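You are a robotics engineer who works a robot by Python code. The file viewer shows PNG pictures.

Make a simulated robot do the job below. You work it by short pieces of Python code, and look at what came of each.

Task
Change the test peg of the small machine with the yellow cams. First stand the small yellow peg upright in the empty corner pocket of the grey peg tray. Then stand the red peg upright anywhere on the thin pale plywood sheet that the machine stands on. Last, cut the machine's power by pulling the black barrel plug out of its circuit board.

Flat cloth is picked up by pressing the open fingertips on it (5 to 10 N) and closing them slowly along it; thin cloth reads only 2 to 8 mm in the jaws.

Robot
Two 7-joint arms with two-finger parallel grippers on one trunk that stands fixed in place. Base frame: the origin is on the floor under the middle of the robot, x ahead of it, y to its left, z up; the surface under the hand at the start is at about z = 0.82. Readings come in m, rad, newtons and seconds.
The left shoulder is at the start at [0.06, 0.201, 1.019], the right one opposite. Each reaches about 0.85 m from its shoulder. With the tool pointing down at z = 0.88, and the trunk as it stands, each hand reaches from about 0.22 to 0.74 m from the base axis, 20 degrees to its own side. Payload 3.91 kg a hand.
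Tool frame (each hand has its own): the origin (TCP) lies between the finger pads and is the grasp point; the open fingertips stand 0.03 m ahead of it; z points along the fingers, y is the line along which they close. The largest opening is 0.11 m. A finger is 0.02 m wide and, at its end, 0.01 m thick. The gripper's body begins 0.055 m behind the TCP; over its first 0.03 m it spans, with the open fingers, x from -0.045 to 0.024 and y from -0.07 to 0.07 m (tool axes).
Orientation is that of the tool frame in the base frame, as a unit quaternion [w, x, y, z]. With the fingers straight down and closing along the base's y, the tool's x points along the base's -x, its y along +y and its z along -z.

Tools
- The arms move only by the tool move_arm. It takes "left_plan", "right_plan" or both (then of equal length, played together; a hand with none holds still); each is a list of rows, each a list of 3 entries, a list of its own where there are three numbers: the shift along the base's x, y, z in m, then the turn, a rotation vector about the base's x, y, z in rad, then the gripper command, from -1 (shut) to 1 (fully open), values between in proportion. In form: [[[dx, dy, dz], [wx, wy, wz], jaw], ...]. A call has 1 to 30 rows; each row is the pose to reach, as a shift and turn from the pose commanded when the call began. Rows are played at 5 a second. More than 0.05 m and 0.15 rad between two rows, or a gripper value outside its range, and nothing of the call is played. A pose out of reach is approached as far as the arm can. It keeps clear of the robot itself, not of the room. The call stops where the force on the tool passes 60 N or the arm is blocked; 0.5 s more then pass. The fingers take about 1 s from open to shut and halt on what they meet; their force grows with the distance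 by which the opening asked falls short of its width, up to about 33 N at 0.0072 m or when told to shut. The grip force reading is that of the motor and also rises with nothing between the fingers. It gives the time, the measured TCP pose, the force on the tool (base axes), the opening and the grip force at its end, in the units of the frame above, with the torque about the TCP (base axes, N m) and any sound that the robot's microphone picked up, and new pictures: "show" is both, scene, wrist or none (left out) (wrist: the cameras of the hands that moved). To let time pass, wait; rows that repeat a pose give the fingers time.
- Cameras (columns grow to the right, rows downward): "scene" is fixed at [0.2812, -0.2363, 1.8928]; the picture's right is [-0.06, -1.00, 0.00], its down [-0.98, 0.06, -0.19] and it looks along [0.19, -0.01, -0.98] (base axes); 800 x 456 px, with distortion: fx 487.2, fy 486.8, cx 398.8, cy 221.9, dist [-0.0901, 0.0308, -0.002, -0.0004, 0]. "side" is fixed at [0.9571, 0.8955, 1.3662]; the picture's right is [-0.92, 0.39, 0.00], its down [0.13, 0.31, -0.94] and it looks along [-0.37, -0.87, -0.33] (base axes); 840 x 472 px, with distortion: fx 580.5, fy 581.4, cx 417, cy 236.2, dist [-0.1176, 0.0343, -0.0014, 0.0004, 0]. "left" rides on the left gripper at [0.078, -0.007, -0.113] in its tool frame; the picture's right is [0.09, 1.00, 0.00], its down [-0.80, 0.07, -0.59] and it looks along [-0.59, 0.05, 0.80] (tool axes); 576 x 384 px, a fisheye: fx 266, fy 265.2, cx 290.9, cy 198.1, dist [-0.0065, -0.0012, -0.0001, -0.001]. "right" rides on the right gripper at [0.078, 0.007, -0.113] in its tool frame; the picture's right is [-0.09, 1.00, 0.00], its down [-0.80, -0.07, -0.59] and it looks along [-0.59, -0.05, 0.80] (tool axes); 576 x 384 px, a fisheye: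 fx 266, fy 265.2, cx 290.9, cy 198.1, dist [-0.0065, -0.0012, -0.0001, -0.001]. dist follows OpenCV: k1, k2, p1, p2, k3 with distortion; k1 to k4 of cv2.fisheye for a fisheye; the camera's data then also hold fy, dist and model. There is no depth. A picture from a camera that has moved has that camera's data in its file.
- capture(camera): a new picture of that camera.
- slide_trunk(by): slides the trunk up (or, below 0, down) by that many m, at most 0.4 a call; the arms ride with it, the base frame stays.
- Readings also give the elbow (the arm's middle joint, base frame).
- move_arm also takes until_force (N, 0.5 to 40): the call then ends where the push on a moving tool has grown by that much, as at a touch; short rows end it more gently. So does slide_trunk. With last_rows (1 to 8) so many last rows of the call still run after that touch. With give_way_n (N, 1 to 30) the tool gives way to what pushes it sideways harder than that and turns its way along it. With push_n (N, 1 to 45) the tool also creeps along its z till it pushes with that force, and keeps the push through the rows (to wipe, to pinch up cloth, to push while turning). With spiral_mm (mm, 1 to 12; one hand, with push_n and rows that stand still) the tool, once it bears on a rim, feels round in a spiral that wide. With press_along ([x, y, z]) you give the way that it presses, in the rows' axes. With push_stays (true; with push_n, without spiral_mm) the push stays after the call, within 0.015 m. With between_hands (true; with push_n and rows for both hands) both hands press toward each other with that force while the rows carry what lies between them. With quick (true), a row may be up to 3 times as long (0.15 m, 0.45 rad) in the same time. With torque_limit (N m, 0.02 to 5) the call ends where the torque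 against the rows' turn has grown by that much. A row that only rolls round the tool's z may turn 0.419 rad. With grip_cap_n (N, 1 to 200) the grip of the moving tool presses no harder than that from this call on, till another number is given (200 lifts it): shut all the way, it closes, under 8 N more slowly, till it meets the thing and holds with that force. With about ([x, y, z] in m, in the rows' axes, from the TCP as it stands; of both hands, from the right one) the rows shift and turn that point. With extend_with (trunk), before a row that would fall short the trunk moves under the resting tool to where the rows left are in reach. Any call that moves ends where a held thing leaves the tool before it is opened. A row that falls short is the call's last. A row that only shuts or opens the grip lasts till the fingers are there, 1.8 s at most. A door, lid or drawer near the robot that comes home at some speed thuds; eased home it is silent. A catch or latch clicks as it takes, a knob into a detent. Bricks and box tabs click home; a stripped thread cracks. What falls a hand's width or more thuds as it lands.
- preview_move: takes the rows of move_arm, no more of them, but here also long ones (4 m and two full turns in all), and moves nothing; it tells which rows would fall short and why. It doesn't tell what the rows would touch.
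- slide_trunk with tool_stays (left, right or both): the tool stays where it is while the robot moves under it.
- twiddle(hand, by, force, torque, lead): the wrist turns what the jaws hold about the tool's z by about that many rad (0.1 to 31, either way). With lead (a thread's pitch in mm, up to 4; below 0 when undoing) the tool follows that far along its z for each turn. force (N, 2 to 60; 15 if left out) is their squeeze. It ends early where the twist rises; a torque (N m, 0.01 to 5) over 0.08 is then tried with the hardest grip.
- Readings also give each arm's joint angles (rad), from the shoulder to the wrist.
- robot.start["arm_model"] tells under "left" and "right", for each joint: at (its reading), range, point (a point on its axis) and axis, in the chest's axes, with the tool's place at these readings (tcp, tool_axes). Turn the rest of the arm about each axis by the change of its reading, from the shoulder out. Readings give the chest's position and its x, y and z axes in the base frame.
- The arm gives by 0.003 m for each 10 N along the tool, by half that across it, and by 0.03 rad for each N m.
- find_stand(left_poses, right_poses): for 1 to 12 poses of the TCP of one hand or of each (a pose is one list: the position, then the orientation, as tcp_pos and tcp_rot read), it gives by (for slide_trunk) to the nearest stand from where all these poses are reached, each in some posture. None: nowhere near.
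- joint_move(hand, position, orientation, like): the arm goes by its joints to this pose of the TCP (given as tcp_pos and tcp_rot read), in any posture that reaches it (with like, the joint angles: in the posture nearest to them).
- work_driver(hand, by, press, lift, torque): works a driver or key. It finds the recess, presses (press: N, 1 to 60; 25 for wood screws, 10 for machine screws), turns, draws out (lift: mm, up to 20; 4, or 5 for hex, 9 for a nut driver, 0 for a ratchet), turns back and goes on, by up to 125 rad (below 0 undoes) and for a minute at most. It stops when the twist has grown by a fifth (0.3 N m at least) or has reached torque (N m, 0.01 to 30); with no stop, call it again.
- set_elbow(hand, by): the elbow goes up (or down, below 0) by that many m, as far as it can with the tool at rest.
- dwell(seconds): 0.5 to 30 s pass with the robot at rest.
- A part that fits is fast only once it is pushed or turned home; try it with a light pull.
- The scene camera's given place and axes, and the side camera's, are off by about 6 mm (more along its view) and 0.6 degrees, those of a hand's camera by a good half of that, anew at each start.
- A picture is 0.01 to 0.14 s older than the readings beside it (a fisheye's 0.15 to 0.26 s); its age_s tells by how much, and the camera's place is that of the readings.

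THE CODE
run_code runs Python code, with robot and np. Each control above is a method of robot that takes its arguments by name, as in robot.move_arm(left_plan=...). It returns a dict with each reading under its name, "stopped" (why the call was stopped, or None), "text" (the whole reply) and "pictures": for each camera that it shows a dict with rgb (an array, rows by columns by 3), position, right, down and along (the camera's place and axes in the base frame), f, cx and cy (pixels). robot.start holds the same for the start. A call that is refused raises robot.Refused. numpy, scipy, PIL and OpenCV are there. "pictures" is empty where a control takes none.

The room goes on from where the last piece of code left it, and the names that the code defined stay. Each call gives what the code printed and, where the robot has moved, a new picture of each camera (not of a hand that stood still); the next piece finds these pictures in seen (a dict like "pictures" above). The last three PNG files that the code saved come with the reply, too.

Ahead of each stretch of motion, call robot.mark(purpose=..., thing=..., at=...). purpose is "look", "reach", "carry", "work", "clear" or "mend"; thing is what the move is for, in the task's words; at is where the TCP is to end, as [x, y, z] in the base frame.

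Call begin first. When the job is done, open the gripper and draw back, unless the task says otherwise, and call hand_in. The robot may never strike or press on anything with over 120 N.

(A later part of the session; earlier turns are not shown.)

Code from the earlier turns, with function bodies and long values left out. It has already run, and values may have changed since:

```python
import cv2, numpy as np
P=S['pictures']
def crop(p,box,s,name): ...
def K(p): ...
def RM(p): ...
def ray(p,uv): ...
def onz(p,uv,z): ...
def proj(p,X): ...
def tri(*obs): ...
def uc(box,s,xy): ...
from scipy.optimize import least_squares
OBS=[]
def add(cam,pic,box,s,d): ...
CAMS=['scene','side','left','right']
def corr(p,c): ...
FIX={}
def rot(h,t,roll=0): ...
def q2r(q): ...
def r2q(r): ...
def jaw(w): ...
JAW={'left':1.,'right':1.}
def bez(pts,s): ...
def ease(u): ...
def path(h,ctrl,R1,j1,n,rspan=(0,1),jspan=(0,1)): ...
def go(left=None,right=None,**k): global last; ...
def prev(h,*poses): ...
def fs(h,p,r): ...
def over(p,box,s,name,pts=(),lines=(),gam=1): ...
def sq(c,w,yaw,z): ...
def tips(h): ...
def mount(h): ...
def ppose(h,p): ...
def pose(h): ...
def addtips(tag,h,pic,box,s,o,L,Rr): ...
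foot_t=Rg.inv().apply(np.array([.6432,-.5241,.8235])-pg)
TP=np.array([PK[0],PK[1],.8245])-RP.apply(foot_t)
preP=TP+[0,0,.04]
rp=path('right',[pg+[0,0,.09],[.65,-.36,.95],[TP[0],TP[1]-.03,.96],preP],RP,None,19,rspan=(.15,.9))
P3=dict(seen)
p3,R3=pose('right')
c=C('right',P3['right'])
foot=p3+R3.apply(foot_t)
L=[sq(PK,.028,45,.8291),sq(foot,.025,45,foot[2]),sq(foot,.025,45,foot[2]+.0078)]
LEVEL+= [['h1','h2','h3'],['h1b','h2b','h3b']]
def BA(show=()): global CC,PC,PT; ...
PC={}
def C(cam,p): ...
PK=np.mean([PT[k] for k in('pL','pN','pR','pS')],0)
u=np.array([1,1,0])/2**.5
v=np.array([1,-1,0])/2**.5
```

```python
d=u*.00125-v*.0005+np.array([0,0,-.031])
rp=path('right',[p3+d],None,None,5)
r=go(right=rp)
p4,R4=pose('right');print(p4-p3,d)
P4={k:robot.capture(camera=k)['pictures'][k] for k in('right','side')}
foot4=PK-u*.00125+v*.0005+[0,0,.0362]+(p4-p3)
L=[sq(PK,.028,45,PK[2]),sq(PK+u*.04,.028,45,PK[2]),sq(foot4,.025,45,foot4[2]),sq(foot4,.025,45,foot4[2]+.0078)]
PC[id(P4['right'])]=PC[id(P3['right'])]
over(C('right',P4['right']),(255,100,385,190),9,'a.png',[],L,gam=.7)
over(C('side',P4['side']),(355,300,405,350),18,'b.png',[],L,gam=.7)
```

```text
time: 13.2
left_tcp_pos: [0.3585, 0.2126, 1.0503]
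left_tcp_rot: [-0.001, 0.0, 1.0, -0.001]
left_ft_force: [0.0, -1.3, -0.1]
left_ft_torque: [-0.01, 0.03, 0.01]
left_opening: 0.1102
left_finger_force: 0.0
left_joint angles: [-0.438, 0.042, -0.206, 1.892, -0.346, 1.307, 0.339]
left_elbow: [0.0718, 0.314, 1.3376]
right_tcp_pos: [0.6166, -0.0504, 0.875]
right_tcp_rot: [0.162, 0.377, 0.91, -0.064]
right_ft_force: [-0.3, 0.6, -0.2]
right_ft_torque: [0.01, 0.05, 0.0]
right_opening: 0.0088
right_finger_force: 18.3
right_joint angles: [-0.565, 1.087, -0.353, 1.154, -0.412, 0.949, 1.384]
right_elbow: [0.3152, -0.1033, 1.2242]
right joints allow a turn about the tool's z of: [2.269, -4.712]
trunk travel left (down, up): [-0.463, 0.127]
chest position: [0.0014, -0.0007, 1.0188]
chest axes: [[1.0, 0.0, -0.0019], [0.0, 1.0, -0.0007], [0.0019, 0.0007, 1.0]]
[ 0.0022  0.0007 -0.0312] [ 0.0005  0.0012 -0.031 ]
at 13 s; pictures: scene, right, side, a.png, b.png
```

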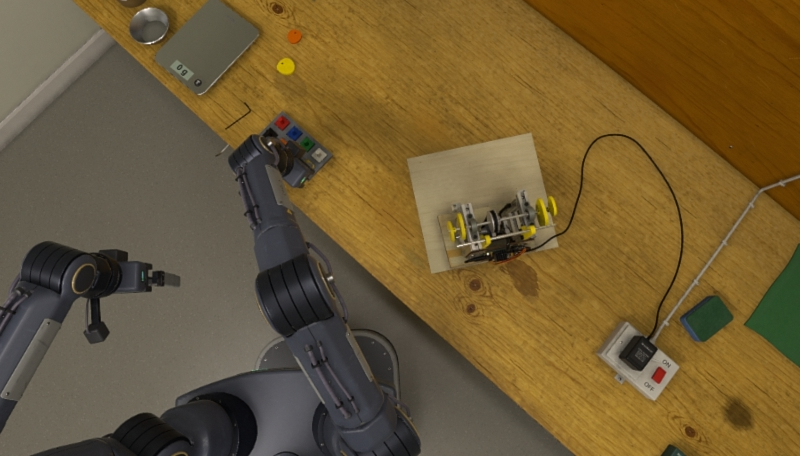

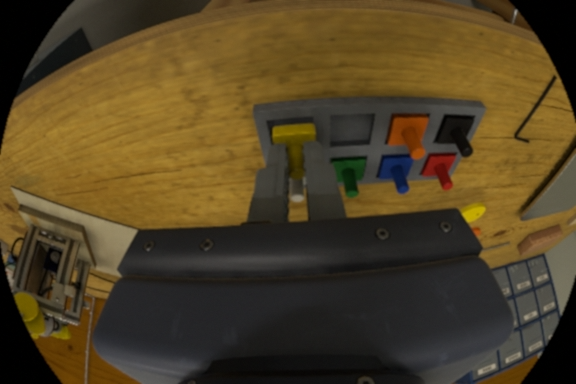

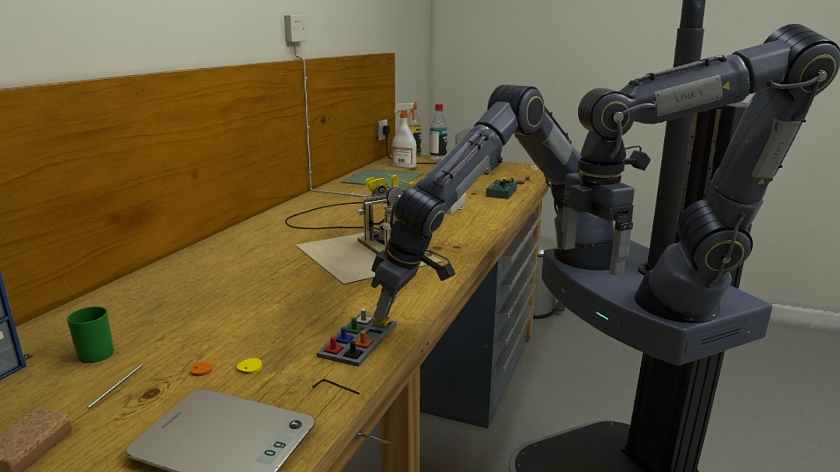

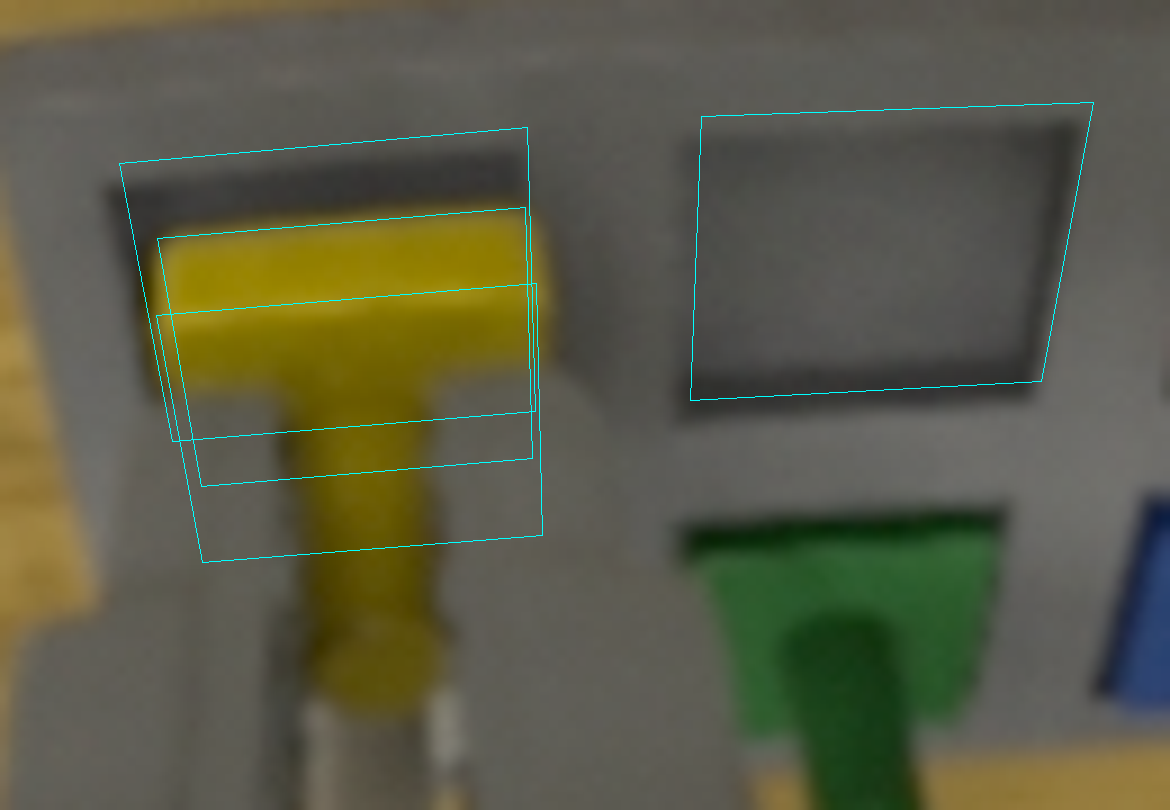

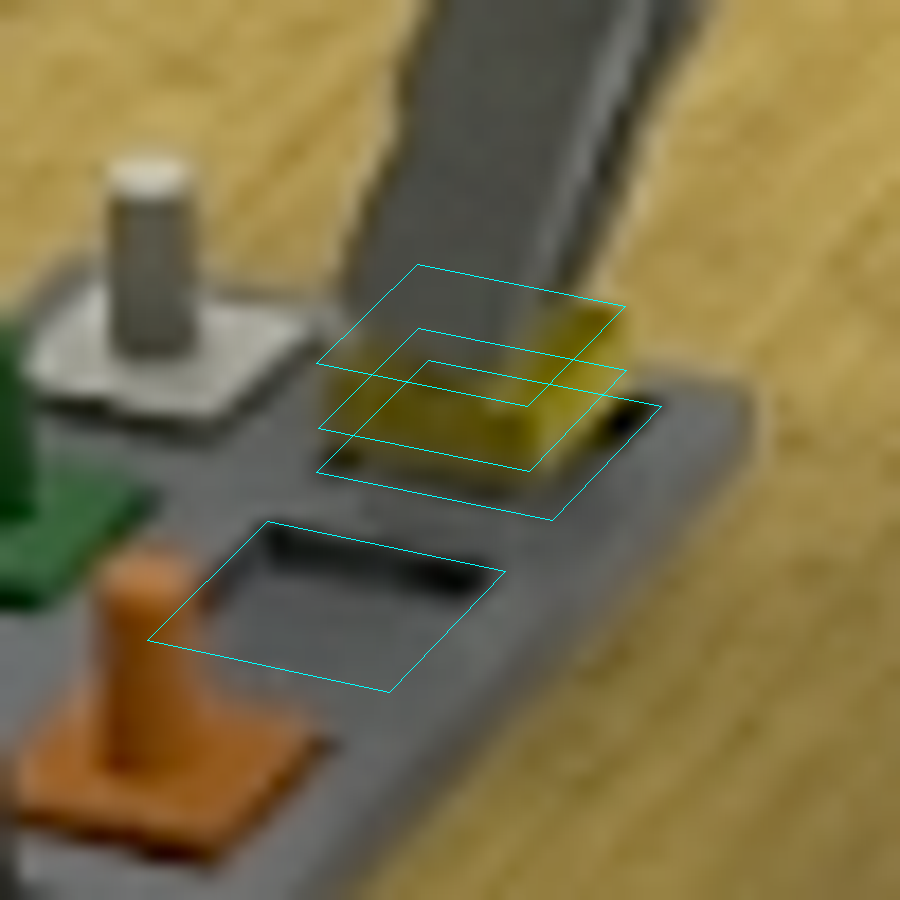

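```python
def pnp(c,X,U,sp=.002,sr=.002):
    f=lambda x:np.r_[((proj(corr(c,x),X)-U)/.3).ravel(),x[:3]/sp,x[3:]/sr]
    s=least_squares(f,np.zeros(6),x_scale=.01);print('pnp',s.x,np.round(s.fun[:-6]*.3,1));return corr(c,s.x)
c=C('right',P4['right'])
X=[PK+u*a+v*b for a,b in[(-.014,-.014),(.014,-.014),(.026,-.014),(.054,-.014),(.054,.014),(.026,.014)]]
U=np.array([uc((255,100),9,x) for x in[(102,187),(519,150),(685,139),(1079,122),(1030,399),(676,422)]])
c4=pnp(c,X,U); s4=C('side',P4['side'])
for a,b in[((203,638),(632,307)),((581,604),(537,411)),((574,526),(538,479))]:
    X,e=tri((c4,uc((250,65),9,a)),(s4,uc((355,300),18,b)));Y=onz(c4,uc((250,65),9,a),X[2])
    print(np.round([(Y-PK)@u*1e3,(Y-PK)@v*1e3,(Y-PK)[2]*1e3],1),e)
```

```text
pnp [ 0.001  -0.0016 -0.0002  0.0002  0.0002  0.0008] [ 0.3 -0.1 -0.7 -0.   0.3 -0.1  0.1  0.1 -0.1  0.2  0.2 -0.1]
[-10.3 -12.8  13.4] [array([0. , 0.4]), array([0.1, 0.1])]
[ 14.3 -12.6  12.9] [array([0. , 0.1]), array([0. , 0.1])]
[ 14.6 -12.6   5. ] [array([-0.,  0.]), array([-0.,  0.])]
at 13 s; pictures: none, as the robot has not moved
```

```python
d=-u*.002
rp=[[(d*a+[0,0,-z]).tolist(),[0,0,0],-1.] for a,z in[(.8,.001),(1,.0025),(1,.0045),(1,.0065),(1,.008),(1,.0093),(1,.0105),(1,.0115),(1,.0125)]]
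r=go(right=rp,until_force=3.5)
print(pose('right')[0]-p4)
P5={k:robot.capture(camera=k)['pictures'][k] for k in('right','side')}
over(C('right',P5['right']),(245,100,385,200),8,'a.png',gam=.7)
over(C('side',P5['side']),(355,300,405,350),18,'b.png',[],[sq(PK,.028,45,PK[2])],gam=.7)
```

```text
time: 15.6
left_tcp_pos: [0.3586, 0.2126, 1.0503]
left_tcp_rot: [-0.001, 0.0, 1.0, -0.001]
left_ft_force: [0.0, 0.2, 0.0]
left_ft_torque: [-0.02, 0.02, -0.01]
left_opening: 0.1102
left_finger_force: 0.1
left_joint angles: [-0.438, 0.042, -0.206, 1.892, -0.346, 1.307, 0.339]
left_elbow: [0.0718, 0.314, 1.3376]
right_tcp_pos: [0.6169, -0.0507, 0.8651]
right_tcp_rot: [0.162, 0.377, 0.91, -0.064]
right_ft_force: [0.9, -0.2, -1.2]
right_ft_torque: [-0.01, -0.01, -0.02]
right_opening: 0.0088
right_finger_force: 18.6
right_joint angles: [-0.564, 1.1, -0.356, 1.166, -0.414, 0.929, 1.393]
right_elbow: [0.3155, -0.1017, 1.2199]
right joints allow a turn about the tool's z of: [2.269, -4.712]
trunk travel left (down, up): [-0.463, 0.127]
chest position: [0.0013, -0.0007, 1.0187]
chest axes: [[1.0, 0.0, -0.0019], [0.0, 1.0, -0.0007], [0.0019, 0.0007, 1.0]]
stopped in row 9 (right hand): the force on the tool changed by as much as was asked; the commanded pose now lies on the row's line, as far along as the tool got
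[-0.001   0.0002 -0.0088]
at 16 s; pictures: scene, right, side, a.png, b.png
```

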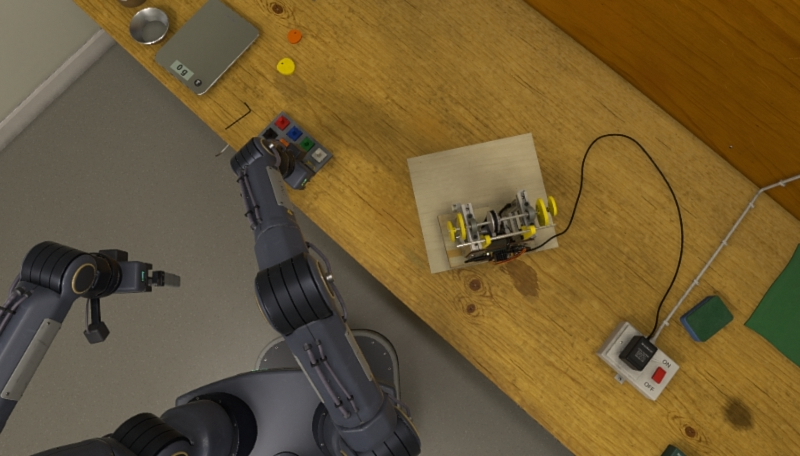

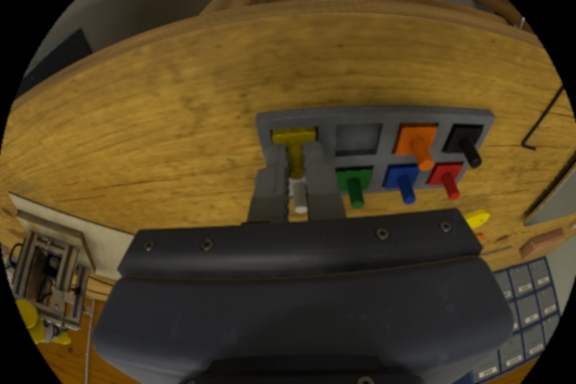

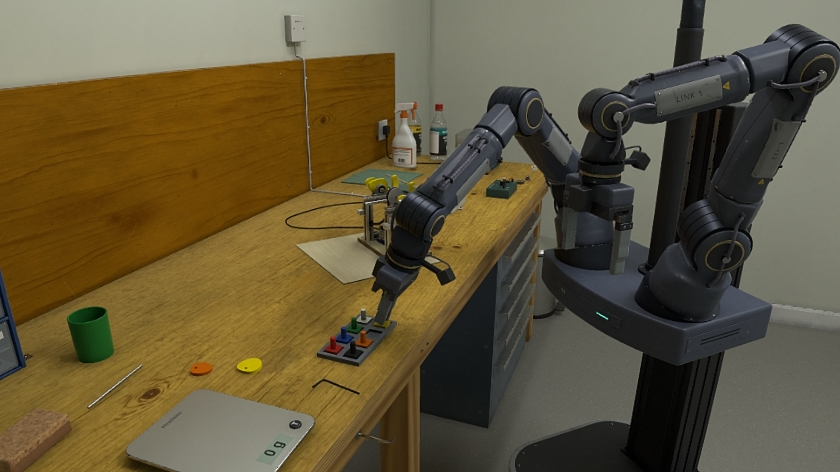

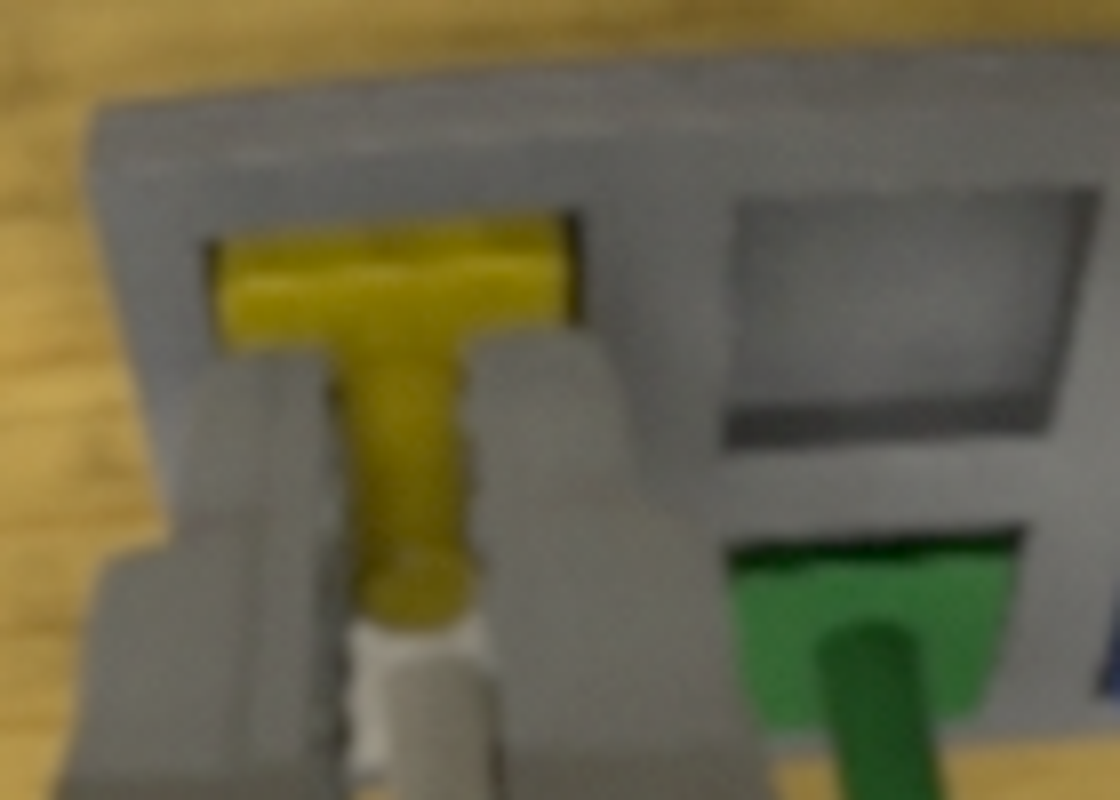

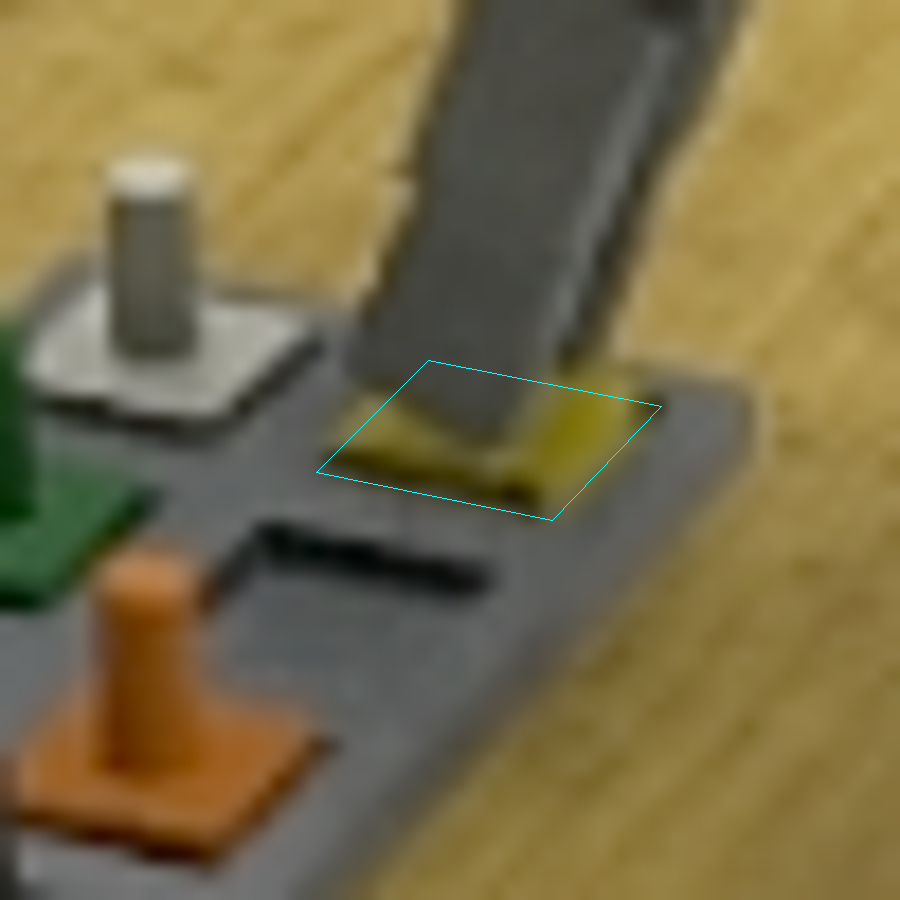

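```python
p5,R5=pose('right')
for h,t in [(-10,30),(0,22),(0,25),(0,28),(10,22),(10,25)]:
    RR=rot(h,t);TR=np.array([0.734,0.0005,0.85])-0.019*RR.apply([0,0,1])
    RS=rot(-60,t);TS=np.array([.612,-.355,.849])-0.019*RS.apply([0,0,1])
    print(h,t,prev('right',(p5+[0,0,.05],R5),(TR+[0,0,.045],RR),(TR,RR),(TR+[0,0,.05],RR),(TS+[0,0,.05],RS),(TS,RS)))
over(P3['scene'],(440,185,570,280),9,'a.png',gam=.55)
```

```text
-10 30 every row is in reach
0 22 every row is in reach
0 25 every row is in reach
0 28 every row is in reach
10 22 every row is in reach
10 25 every row is in reach
at 16 s; pictures: scene, side, a.png
```

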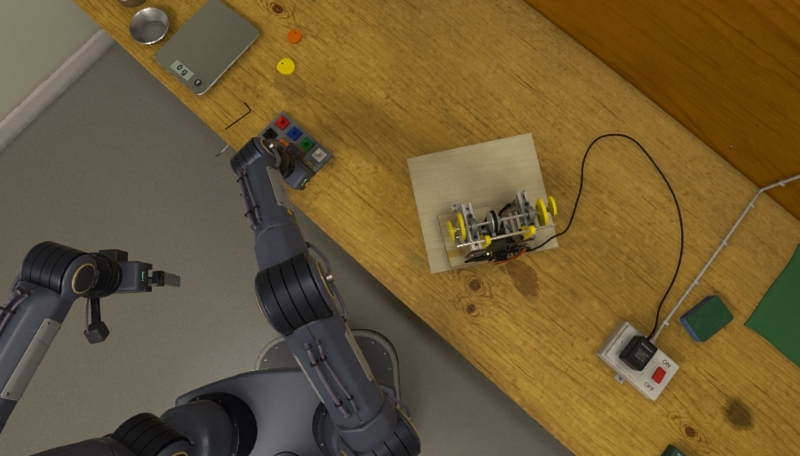

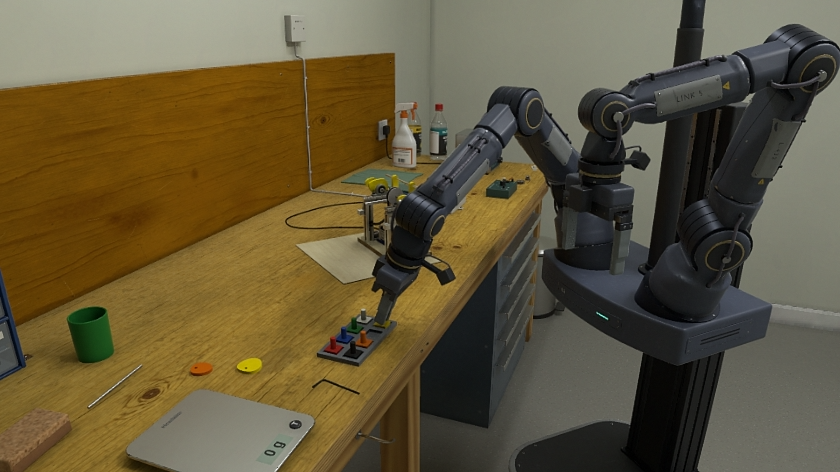

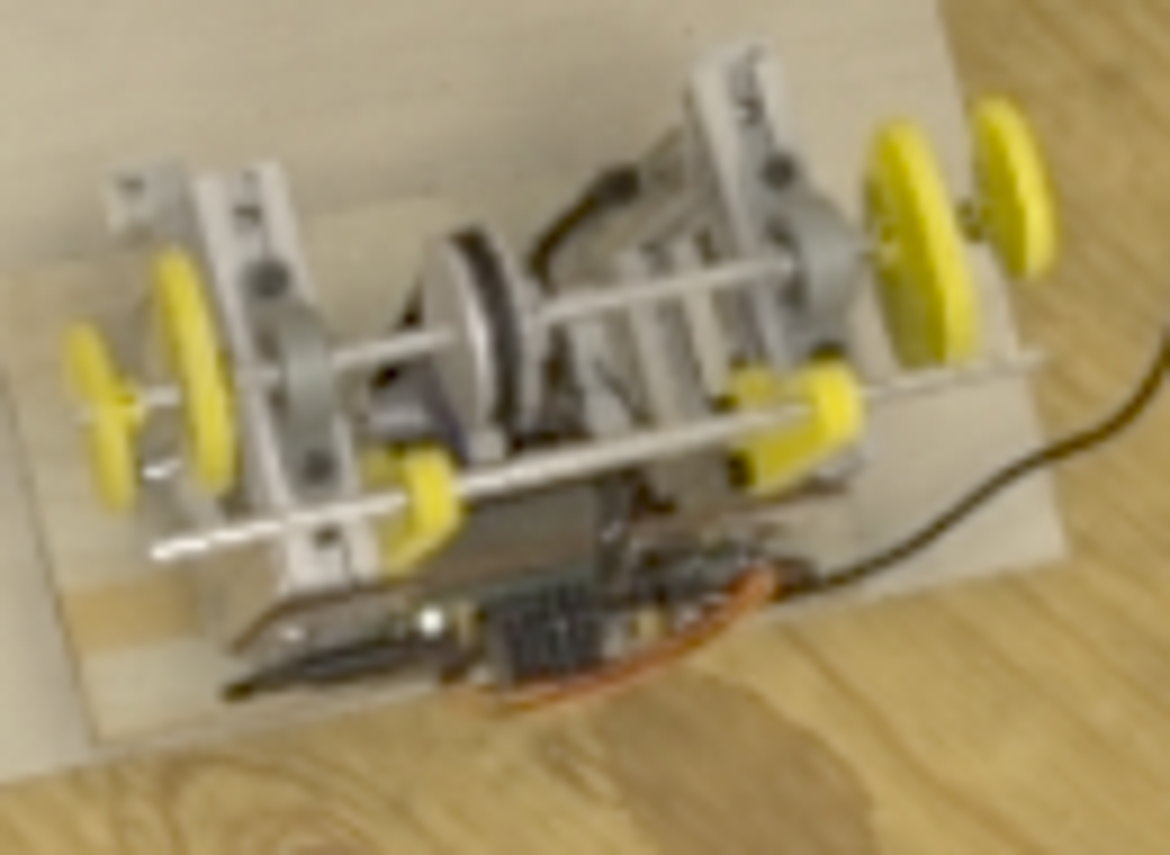

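```python
RR=rot(0,25);GR=np.array([0.7339,0.0003,0.849]);TR=GR-0.019*RR.apply([0,0,1])
robot.mark(purpose='clear',thing='small yellow peg',at=p5.tolist())
j=jaw(.028)
r=robot.move_arm(right_plan=[[[0,0,0],[0,0,0],j]]);JAW['right']=j;print(r['right_opening'],r['stopped'])
robot.mark(purpose='reach',thing='red peg',at=TR.tolist())
rp=path('right',[p5+[0,0,.06],p5+[0,0,.08],TR+[-.02,0,.075],TR+[0,0,.035]],RR,None,14,rspan=(.25,.95))
r=go(right=rp)
p6,R6=pose('right');print(p6-TR)
P6={k:robot.capture(camera=k)['pictures'][k] for k in('right','side')}
over(C('right',P6['right']),(170,0,390,190),5,'a.png',[PT[k] for k in('Rtop','Btop','Ktop','Otop')],gam=.7)
over(C('side',P6['side']),(305,290,405,375),11,'b.png',[],tips('right'),gam=.7)
```

```text
0.0277 None
time: 19.6
left_tcp_pos: [0.3585, 0.2126, 1.0504]
left_tcp_rot: [-0.001, 0.0, 1.0, -0.001]
left_ft_force: [1.3, 0.8, 0.3]
left_ft_torque: [-0.02, 0.01, -0.01]
left_opening: 0.1102
left_finger_force: 0.1
left_joint angles: [-0.438, 0.042, -0.206, 1.894, -0.346, 1.307, 0.34]
left_elbow: [0.0719, 0.3117, 1.336]
right_tcp_pos: [0.7268, -0.0022, 0.8997]
right_tcp_rot: [0.217, 0.001, 0.976, 0.0]
right_ft_force: [0.5, 0.5, -0.2]
right_ft_torque: [0.02, 0.01, 0.0]
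right_opening: 0.0277
right_finger_force: 0.0
right_joint angles: [-0.379, 1.264, -0.094, 0.656, -0.456, 0.956, 0.504]
right_elbow: [0.3609, -0.1228, 1.1572]
right joints allow a turn about the tool's z of: [2.793, -3.665]
trunk travel left (down, up): [-0.463, 0.127]
chest position: [0.0016, -0.0007, 1.0188]
chest axes: [[1.0, 0.0, -0.0021], [0.0, 1.0, -0.0007], [0.0021, 0.0007, 1.0]]
[-0.0002 -0.0026  0.0355]
at 20 s; pictures: scene, right, side, a.png, b.png
```

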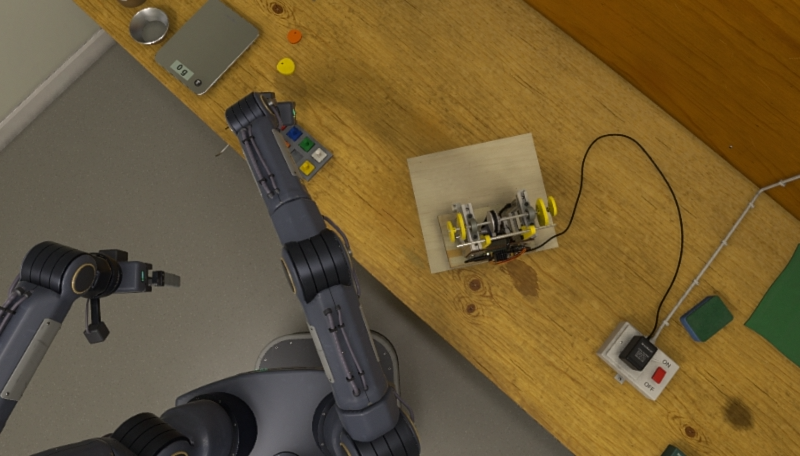

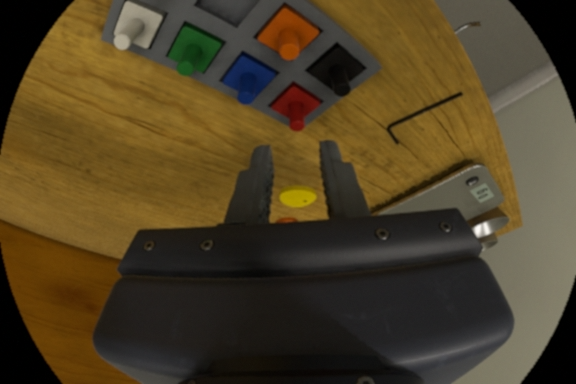

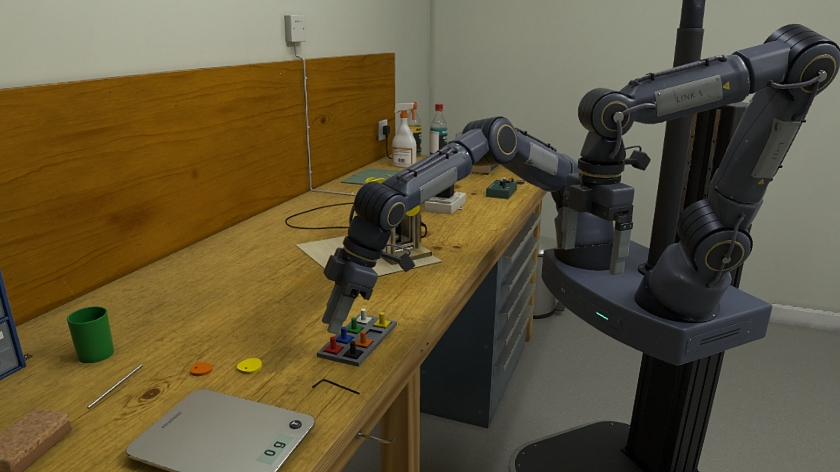

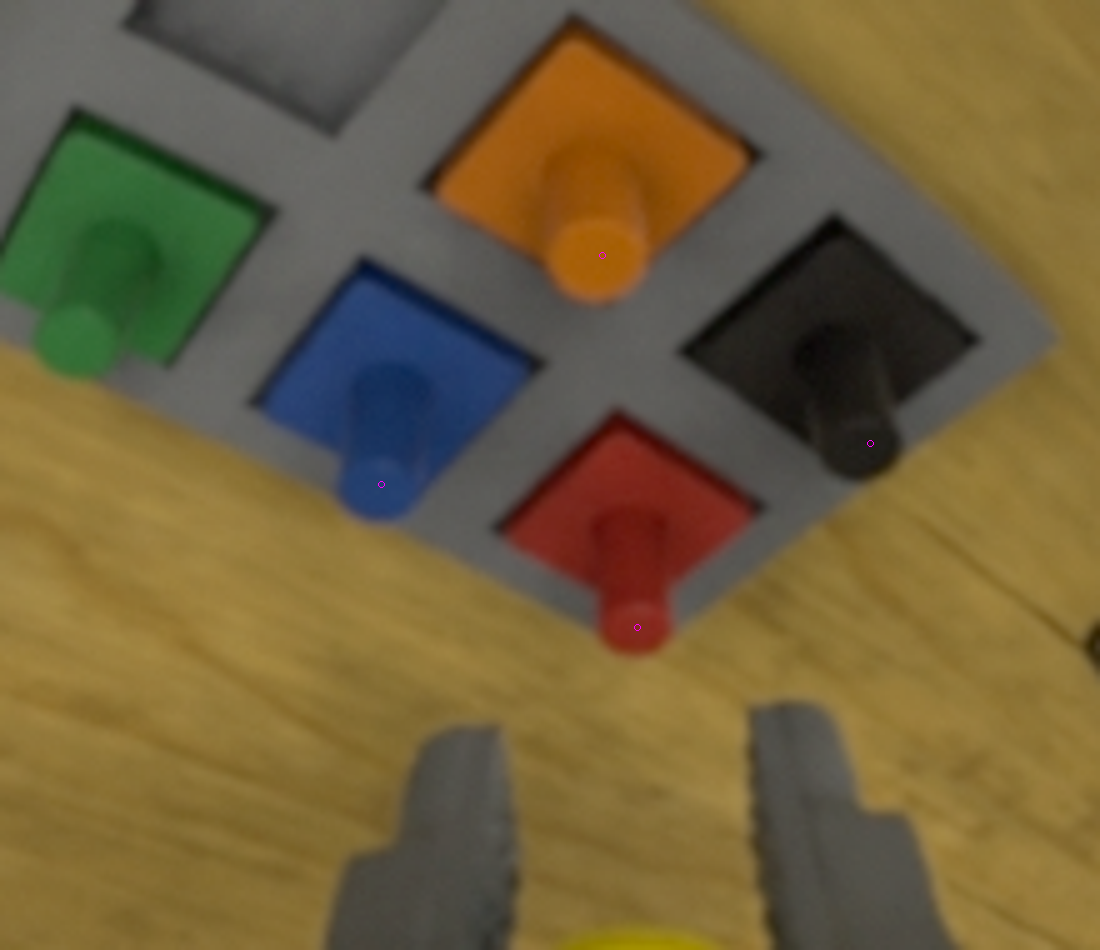

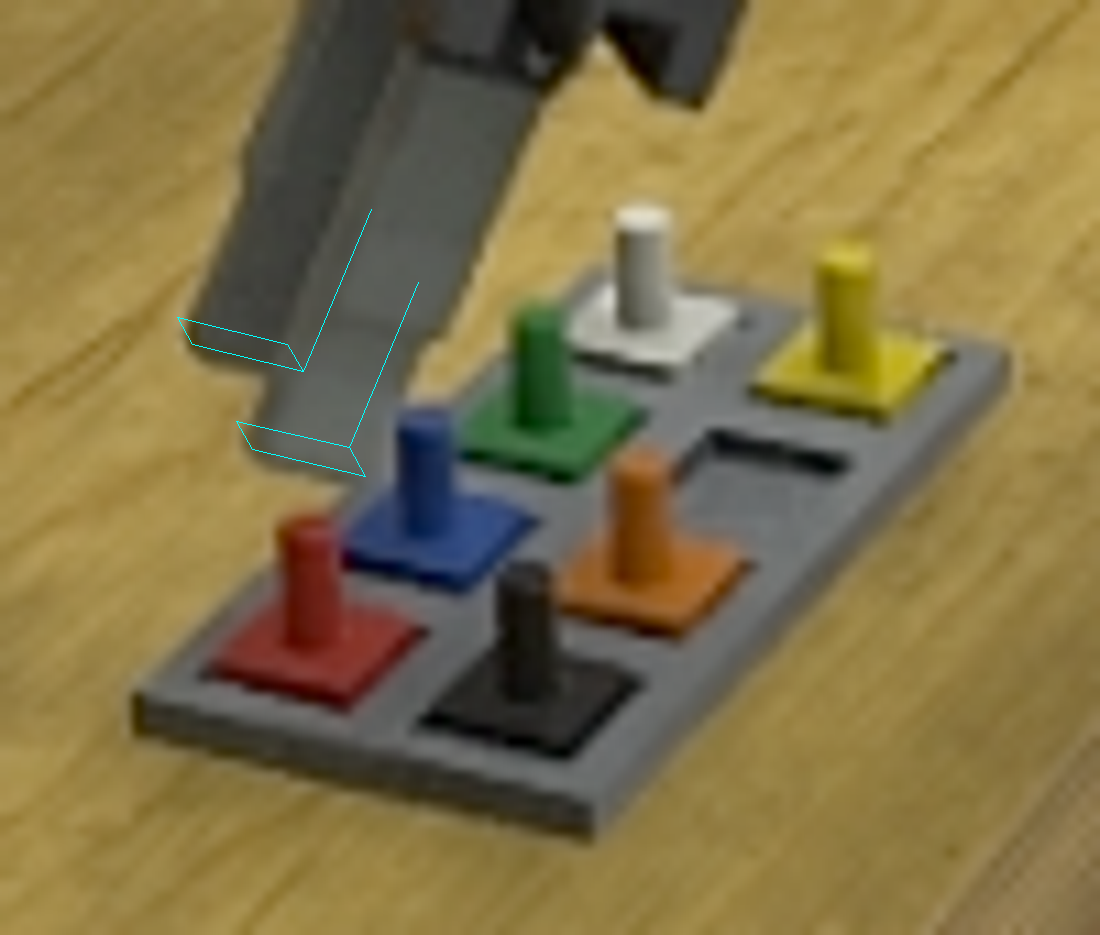

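```python
T=TR+[0.0005,-.0004,.001]
rp=path('right',[T+[0,0,0.015],T],RR,jaw(0.022),5)
rp+=[[rp[-1][0],rp[-1][1],j] for j in (jaw(0.018),-1.)]
r=go(right=rp,grip_cap_n=20)
p7,R7=pose('right');print(p7-TR)
P7={k:robot.capture(camera=k)['pictures'][k] for k in('right','side')}
over(C('right',P7['right']),(210,50,390,200),6,'a.png',gam=.7)
over(C('side',P7['side']),(305,290,405,375),11,'b.png',gam=.7)
```

```text
time: 22.0
left_tcp_pos: [0.3585, 0.2126, 1.0503]
left_tcp_rot: [-0.001, 0.0, 1.0, -0.001]
left_ft_force: [0.6, -1.1, 0.6]
left_mean force: [-0.09, -0.18, -0.13]
left_ft_torque: [0.04, -0.02, 0.0]
left_opening: 0.1102
left_finger_force: 0.0
left_joint angles: [-0.438, 0.042, -0.206, 1.892, -0.346, 1.307, 0.34]
left_elbow: [0.0719, 0.3117, 1.336]
right_tcp_pos: [0.7277, -0.0004, 0.8656]
right_tcp_rot: [0.217, -0.003, 0.976, 0.003]
right_ft_force: [0.0, 0.1, 0.7]
right_mean force: [0.19, 0.01, 0.05]
right_ft_torque: [0.01, -0.01, 0.02]
right_opening: 0.0089
right_finger_force: 20.3
right_joint angles: [-0.365, 1.304, -0.103, 0.686, -0.461, 0.88, 0.517]
right_elbow: [0.363, -0.1228, 1.1434]
right joints allow a turn about the tool's z of: [2.793, -3.665]
trunk travel left (down, up): [-0.463, 0.127]
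chest position: [0.0016, -0.0007, 1.0188]
chest axes: [[1.0, 0.0, -0.0022], [0.0, 1.0, -0.0007], [0.0022, 0.0007, 1.0]]
[ 0.0009 -0.0002 -0.0002]
at 22 s; pictures: scene, right, side, a.png, b.png
```

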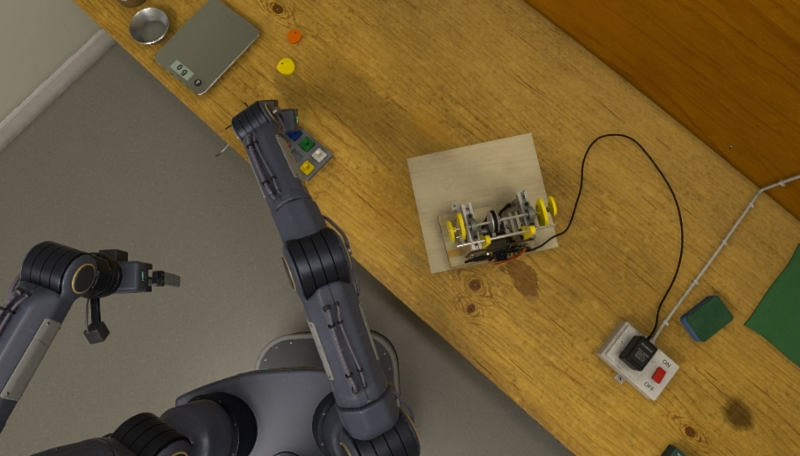

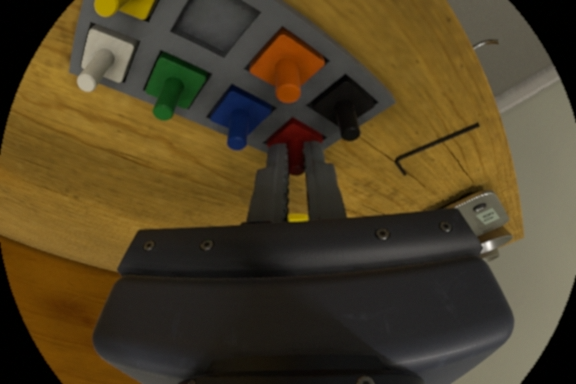

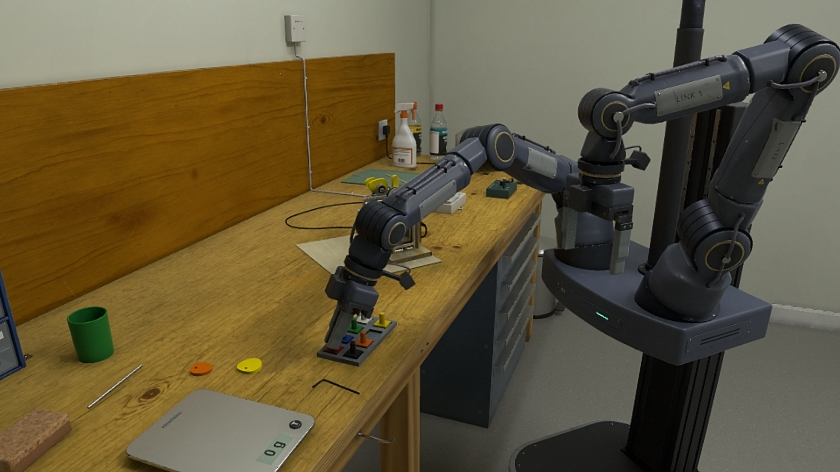

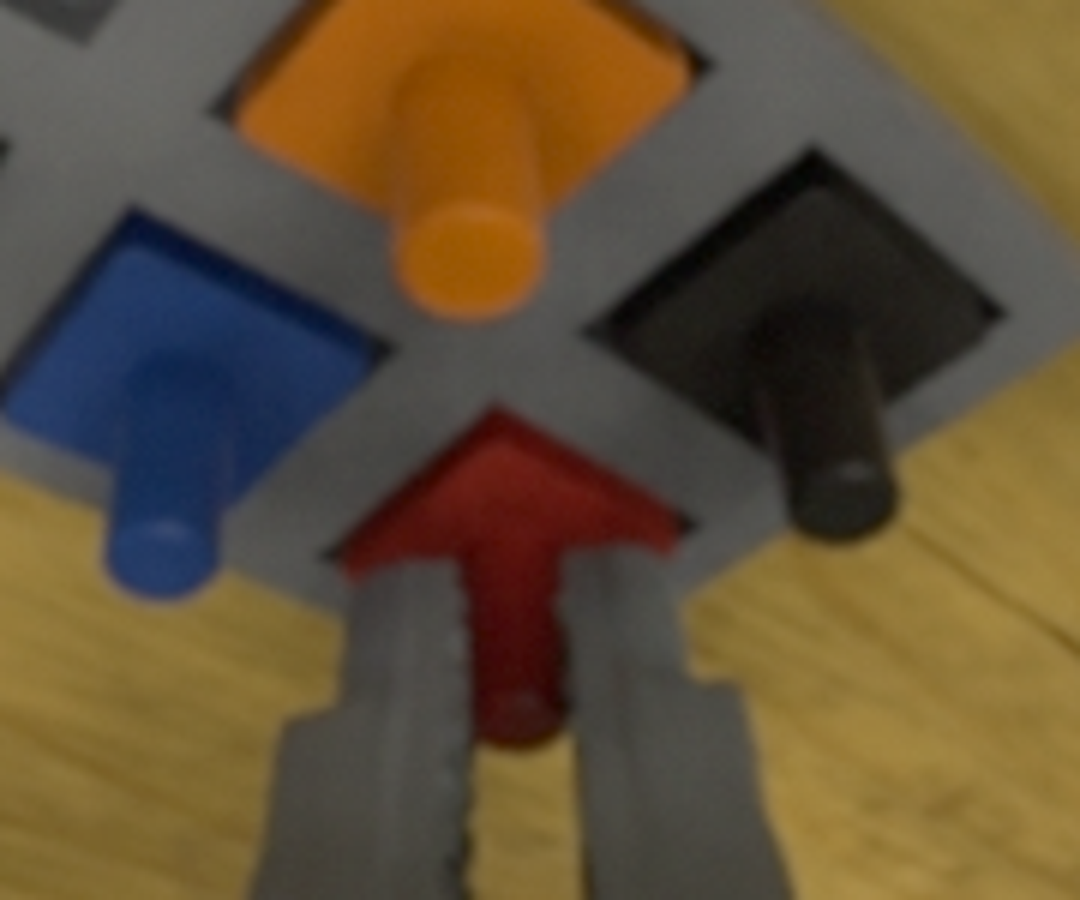

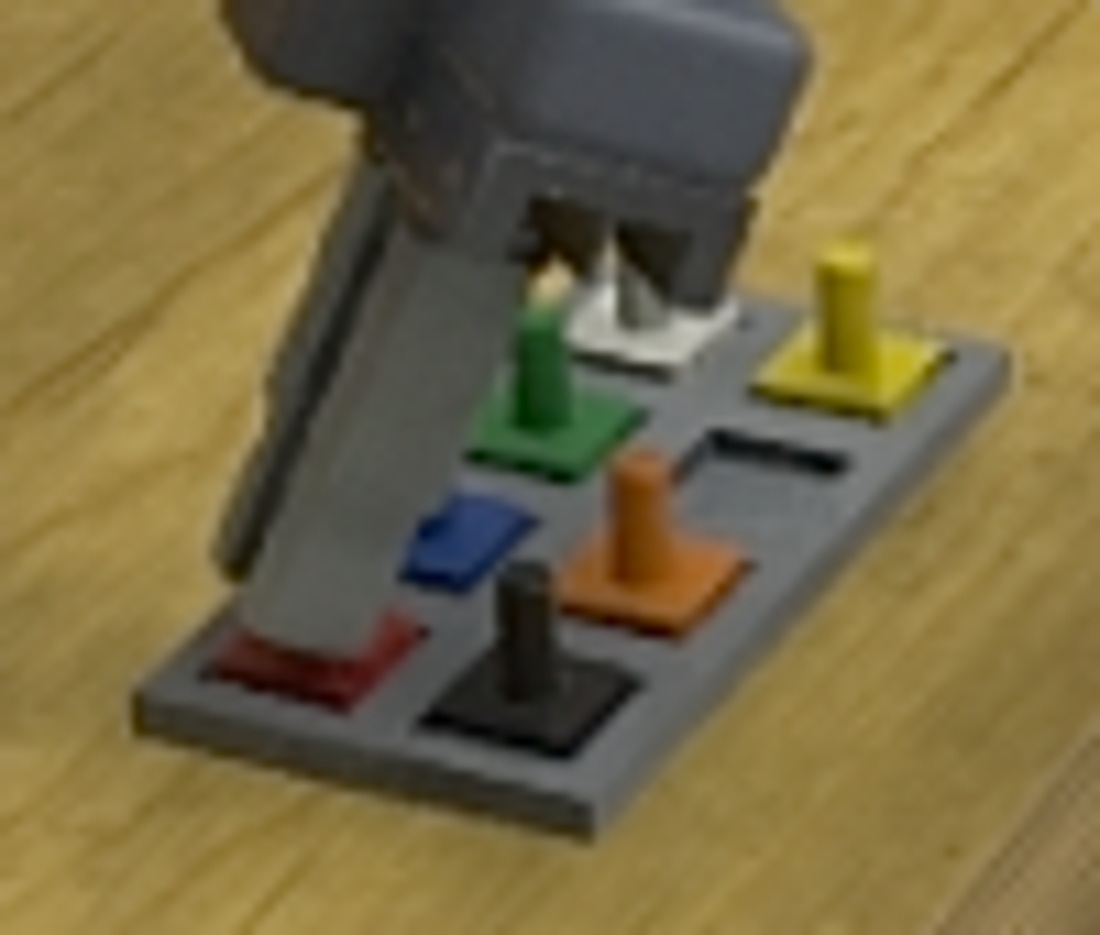

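```python
RS=rot(-60,25);TS=np.array([.612,-.36,.849])-0.019*RS.apply([0,0,1]);TS[2]=p7[2]-.0005
up=[[[0,0,z],[0,0,0],-1.] for z in(.004,.011,.021,.033)]
w=(RS*RR.inv()).as_rotvec();rp=list(up);n=17
ctrl=[p7+[0,0,.033],p7+[0,0,.085],[.68,-.2,.95],TS+[0,0,.085],TS+[0,0,.01]]
for i in range(1,n+1):
    s=ease(i/n);rp.append([(bez(ctrl,s)-p7).tolist(),(w*ease(min(1,i/n/.75))).tolist(),-1.])
print(robot.preview_move(right_plan=rp)['text'])
robot.mark(purpose='carry',thing='red peg',at=TS.tolist())
r=go(right=rp)
if r['stopped'] is None and r['right_opening']>.006:
    r=go(right=[[[0,0,-z],[0,0,0],-1.] for z in(.003,.006,.008,.0095,.011,.0122,.0134,.0146,.016)],until_force=3.5)
p8,R8=pose('right');print(p8-TS)
P8={k:robot.capture(camera=k)['pictures'][k] for k in('right','side')}
over(C('side',P8['side']),(290,190,410,300),9,'b.png',gam=.7)
```

```text
every row is in reach
time: 26.6
left_tcp_pos: [0.3595, 0.2113, 1.0514]
left_tcp_rot: [-0.001, 0.0, 1.0, 0.0]
left_ft_force: [-0.9, 0.3, 0.1]
left_ft_torque: [-0.02, 0.01, 0.04]
left_opening: 0.1102
left_finger_force: 0.0
left_joint angles: [-0.438, 0.042, -0.206, 1.892, -0.346, 1.309, 0.339]
left_elbow: [0.0719, 0.3117, 1.336]
right_tcp_pos: [0.6071, -0.3533, 0.8732]
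right_tcp_rot: [0.189, 0.485, 0.847, -0.106]
right_ft_force: [-0.1, 0.6, -0.4]
right_ft_torque: [-0.02, -0.01, 0.05]
right_opening: 0.0088
right_finger_force: 20.0
right_joint angles: [-0.176, 0.852, -0.497, 1.347, -0.48, 0.719, 1.216]
right_elbow: [0.3106, -0.2355, 1.2422]
right joints allow a turn about the tool's z of: [2.618, -4.538]
trunk travel left (down, up): [-0.463, 0.127]
chest position: [0.0019, 0.0, 1.0177]
chest axes: [[1.0, 0.0, -0.002], [0.0, 1.0, 0.0], [0.002, 0.0, 1.0]]
time: 28.5
left_tcp_pos: [0.3595, 0.2113, 1.0514]
left_tcp_rot: [-0.001, 0.0, 1.0, 0.0]
left_ft_force: [-0.3, 0.3, 0.9]
left_ft_torque: [-0.03, -0.02, -0.02]
left_opening: 0.1102
left_finger_force: 0.0
left_joint angles: [-0.438, 0.042, -0.206, 1.89, -0.344, 1.309, 0.339]
left_elbow: [0.0707, 0.3089, 1.3383]
right_tcp_pos: [0.6064, -0.3523, 0.8663]
right_tcp_rot: [0.189, 0.485, 0.847, -0.106]
right_ft_force: [0.2, 0.3, 0.3]
right_ft_torque: [-0.04, 0.01, -0.03]
right_opening: 0.0088
right_finger_force: 20.2
right_joint angles: [-0.173, 0.869, -0.501, 1.349, -0.48, 0.702, 1.225]
right_elbow: [0.3142, -0.2341, 1.2358]
right joints allow a turn about the tool's z of: [2.618, -4.538]
trunk travel left (down, up): [-0.463, 0.127]
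chest position: [0.0018, 0.0, 1.0177]
chest axes: [[1.0, 0.0, -0.0019], [0.0, 1.0, 0.0], [0.0019, 0.0, 1.0]]
stopped in row 7 (right hand): the force on the tool changed by as much as was asked; the commanded pose now lies on the row's line, as far along as the tool got
[-0.0024  0.0008  0.0002]
at 28 s; pictures: scene, right, side, b.png
```

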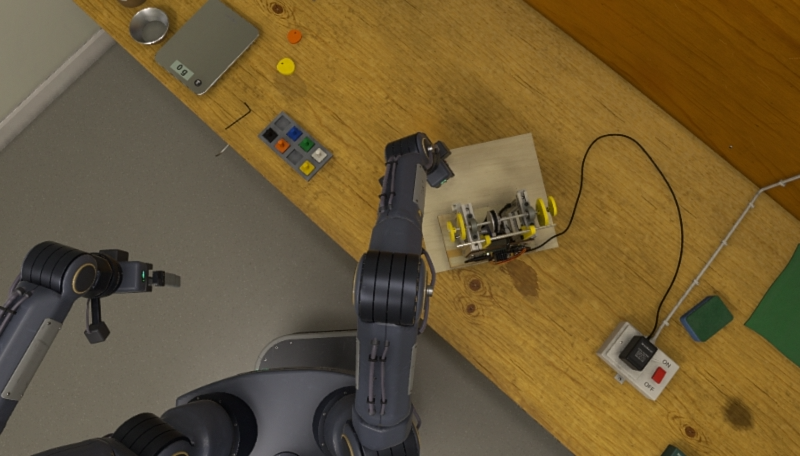

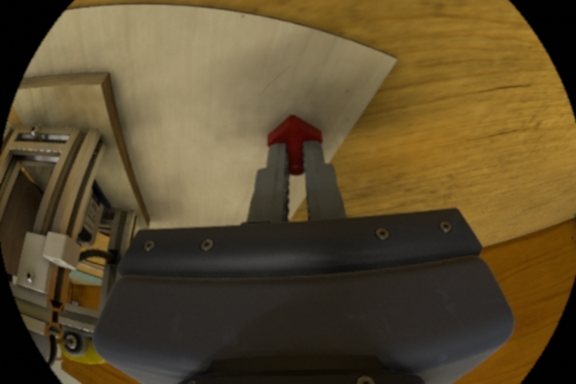

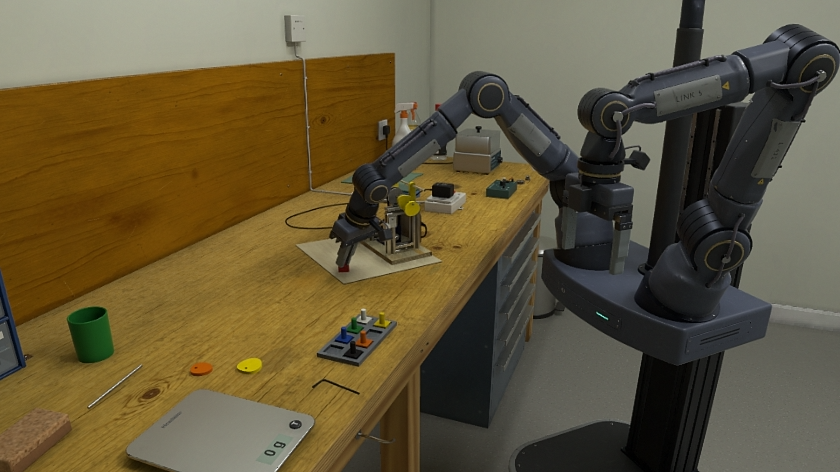

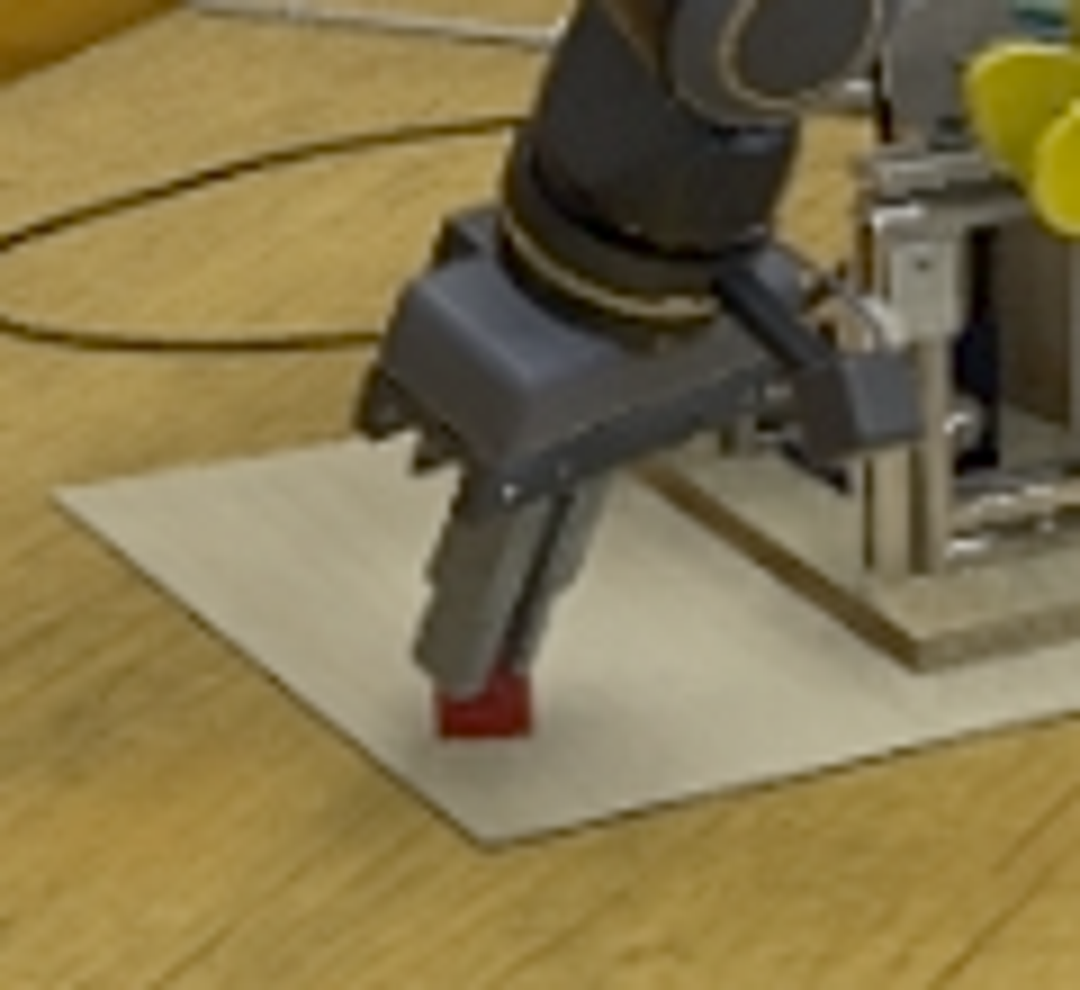

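```python
def avg(cam,n=8):
    ps=[robot.capture(camera=cam)['pictures'][cam] for i in range(n)]
    q=dict(ps[0]);q['rgb']=np.mean([p['rgb'] for p in ps],0);return q
SC=avg('scene')
over(SC,(452,232,548,276),13,'a.png',gam=.45)
over(P['right'],(215,42,355,102),9,'b.png',gam=.45)
over(P['side'],(400,200,445,260),16,'c.png',gam=.5)
```

```text
at 28 s; pictures: a.png, b.png, c.png
```

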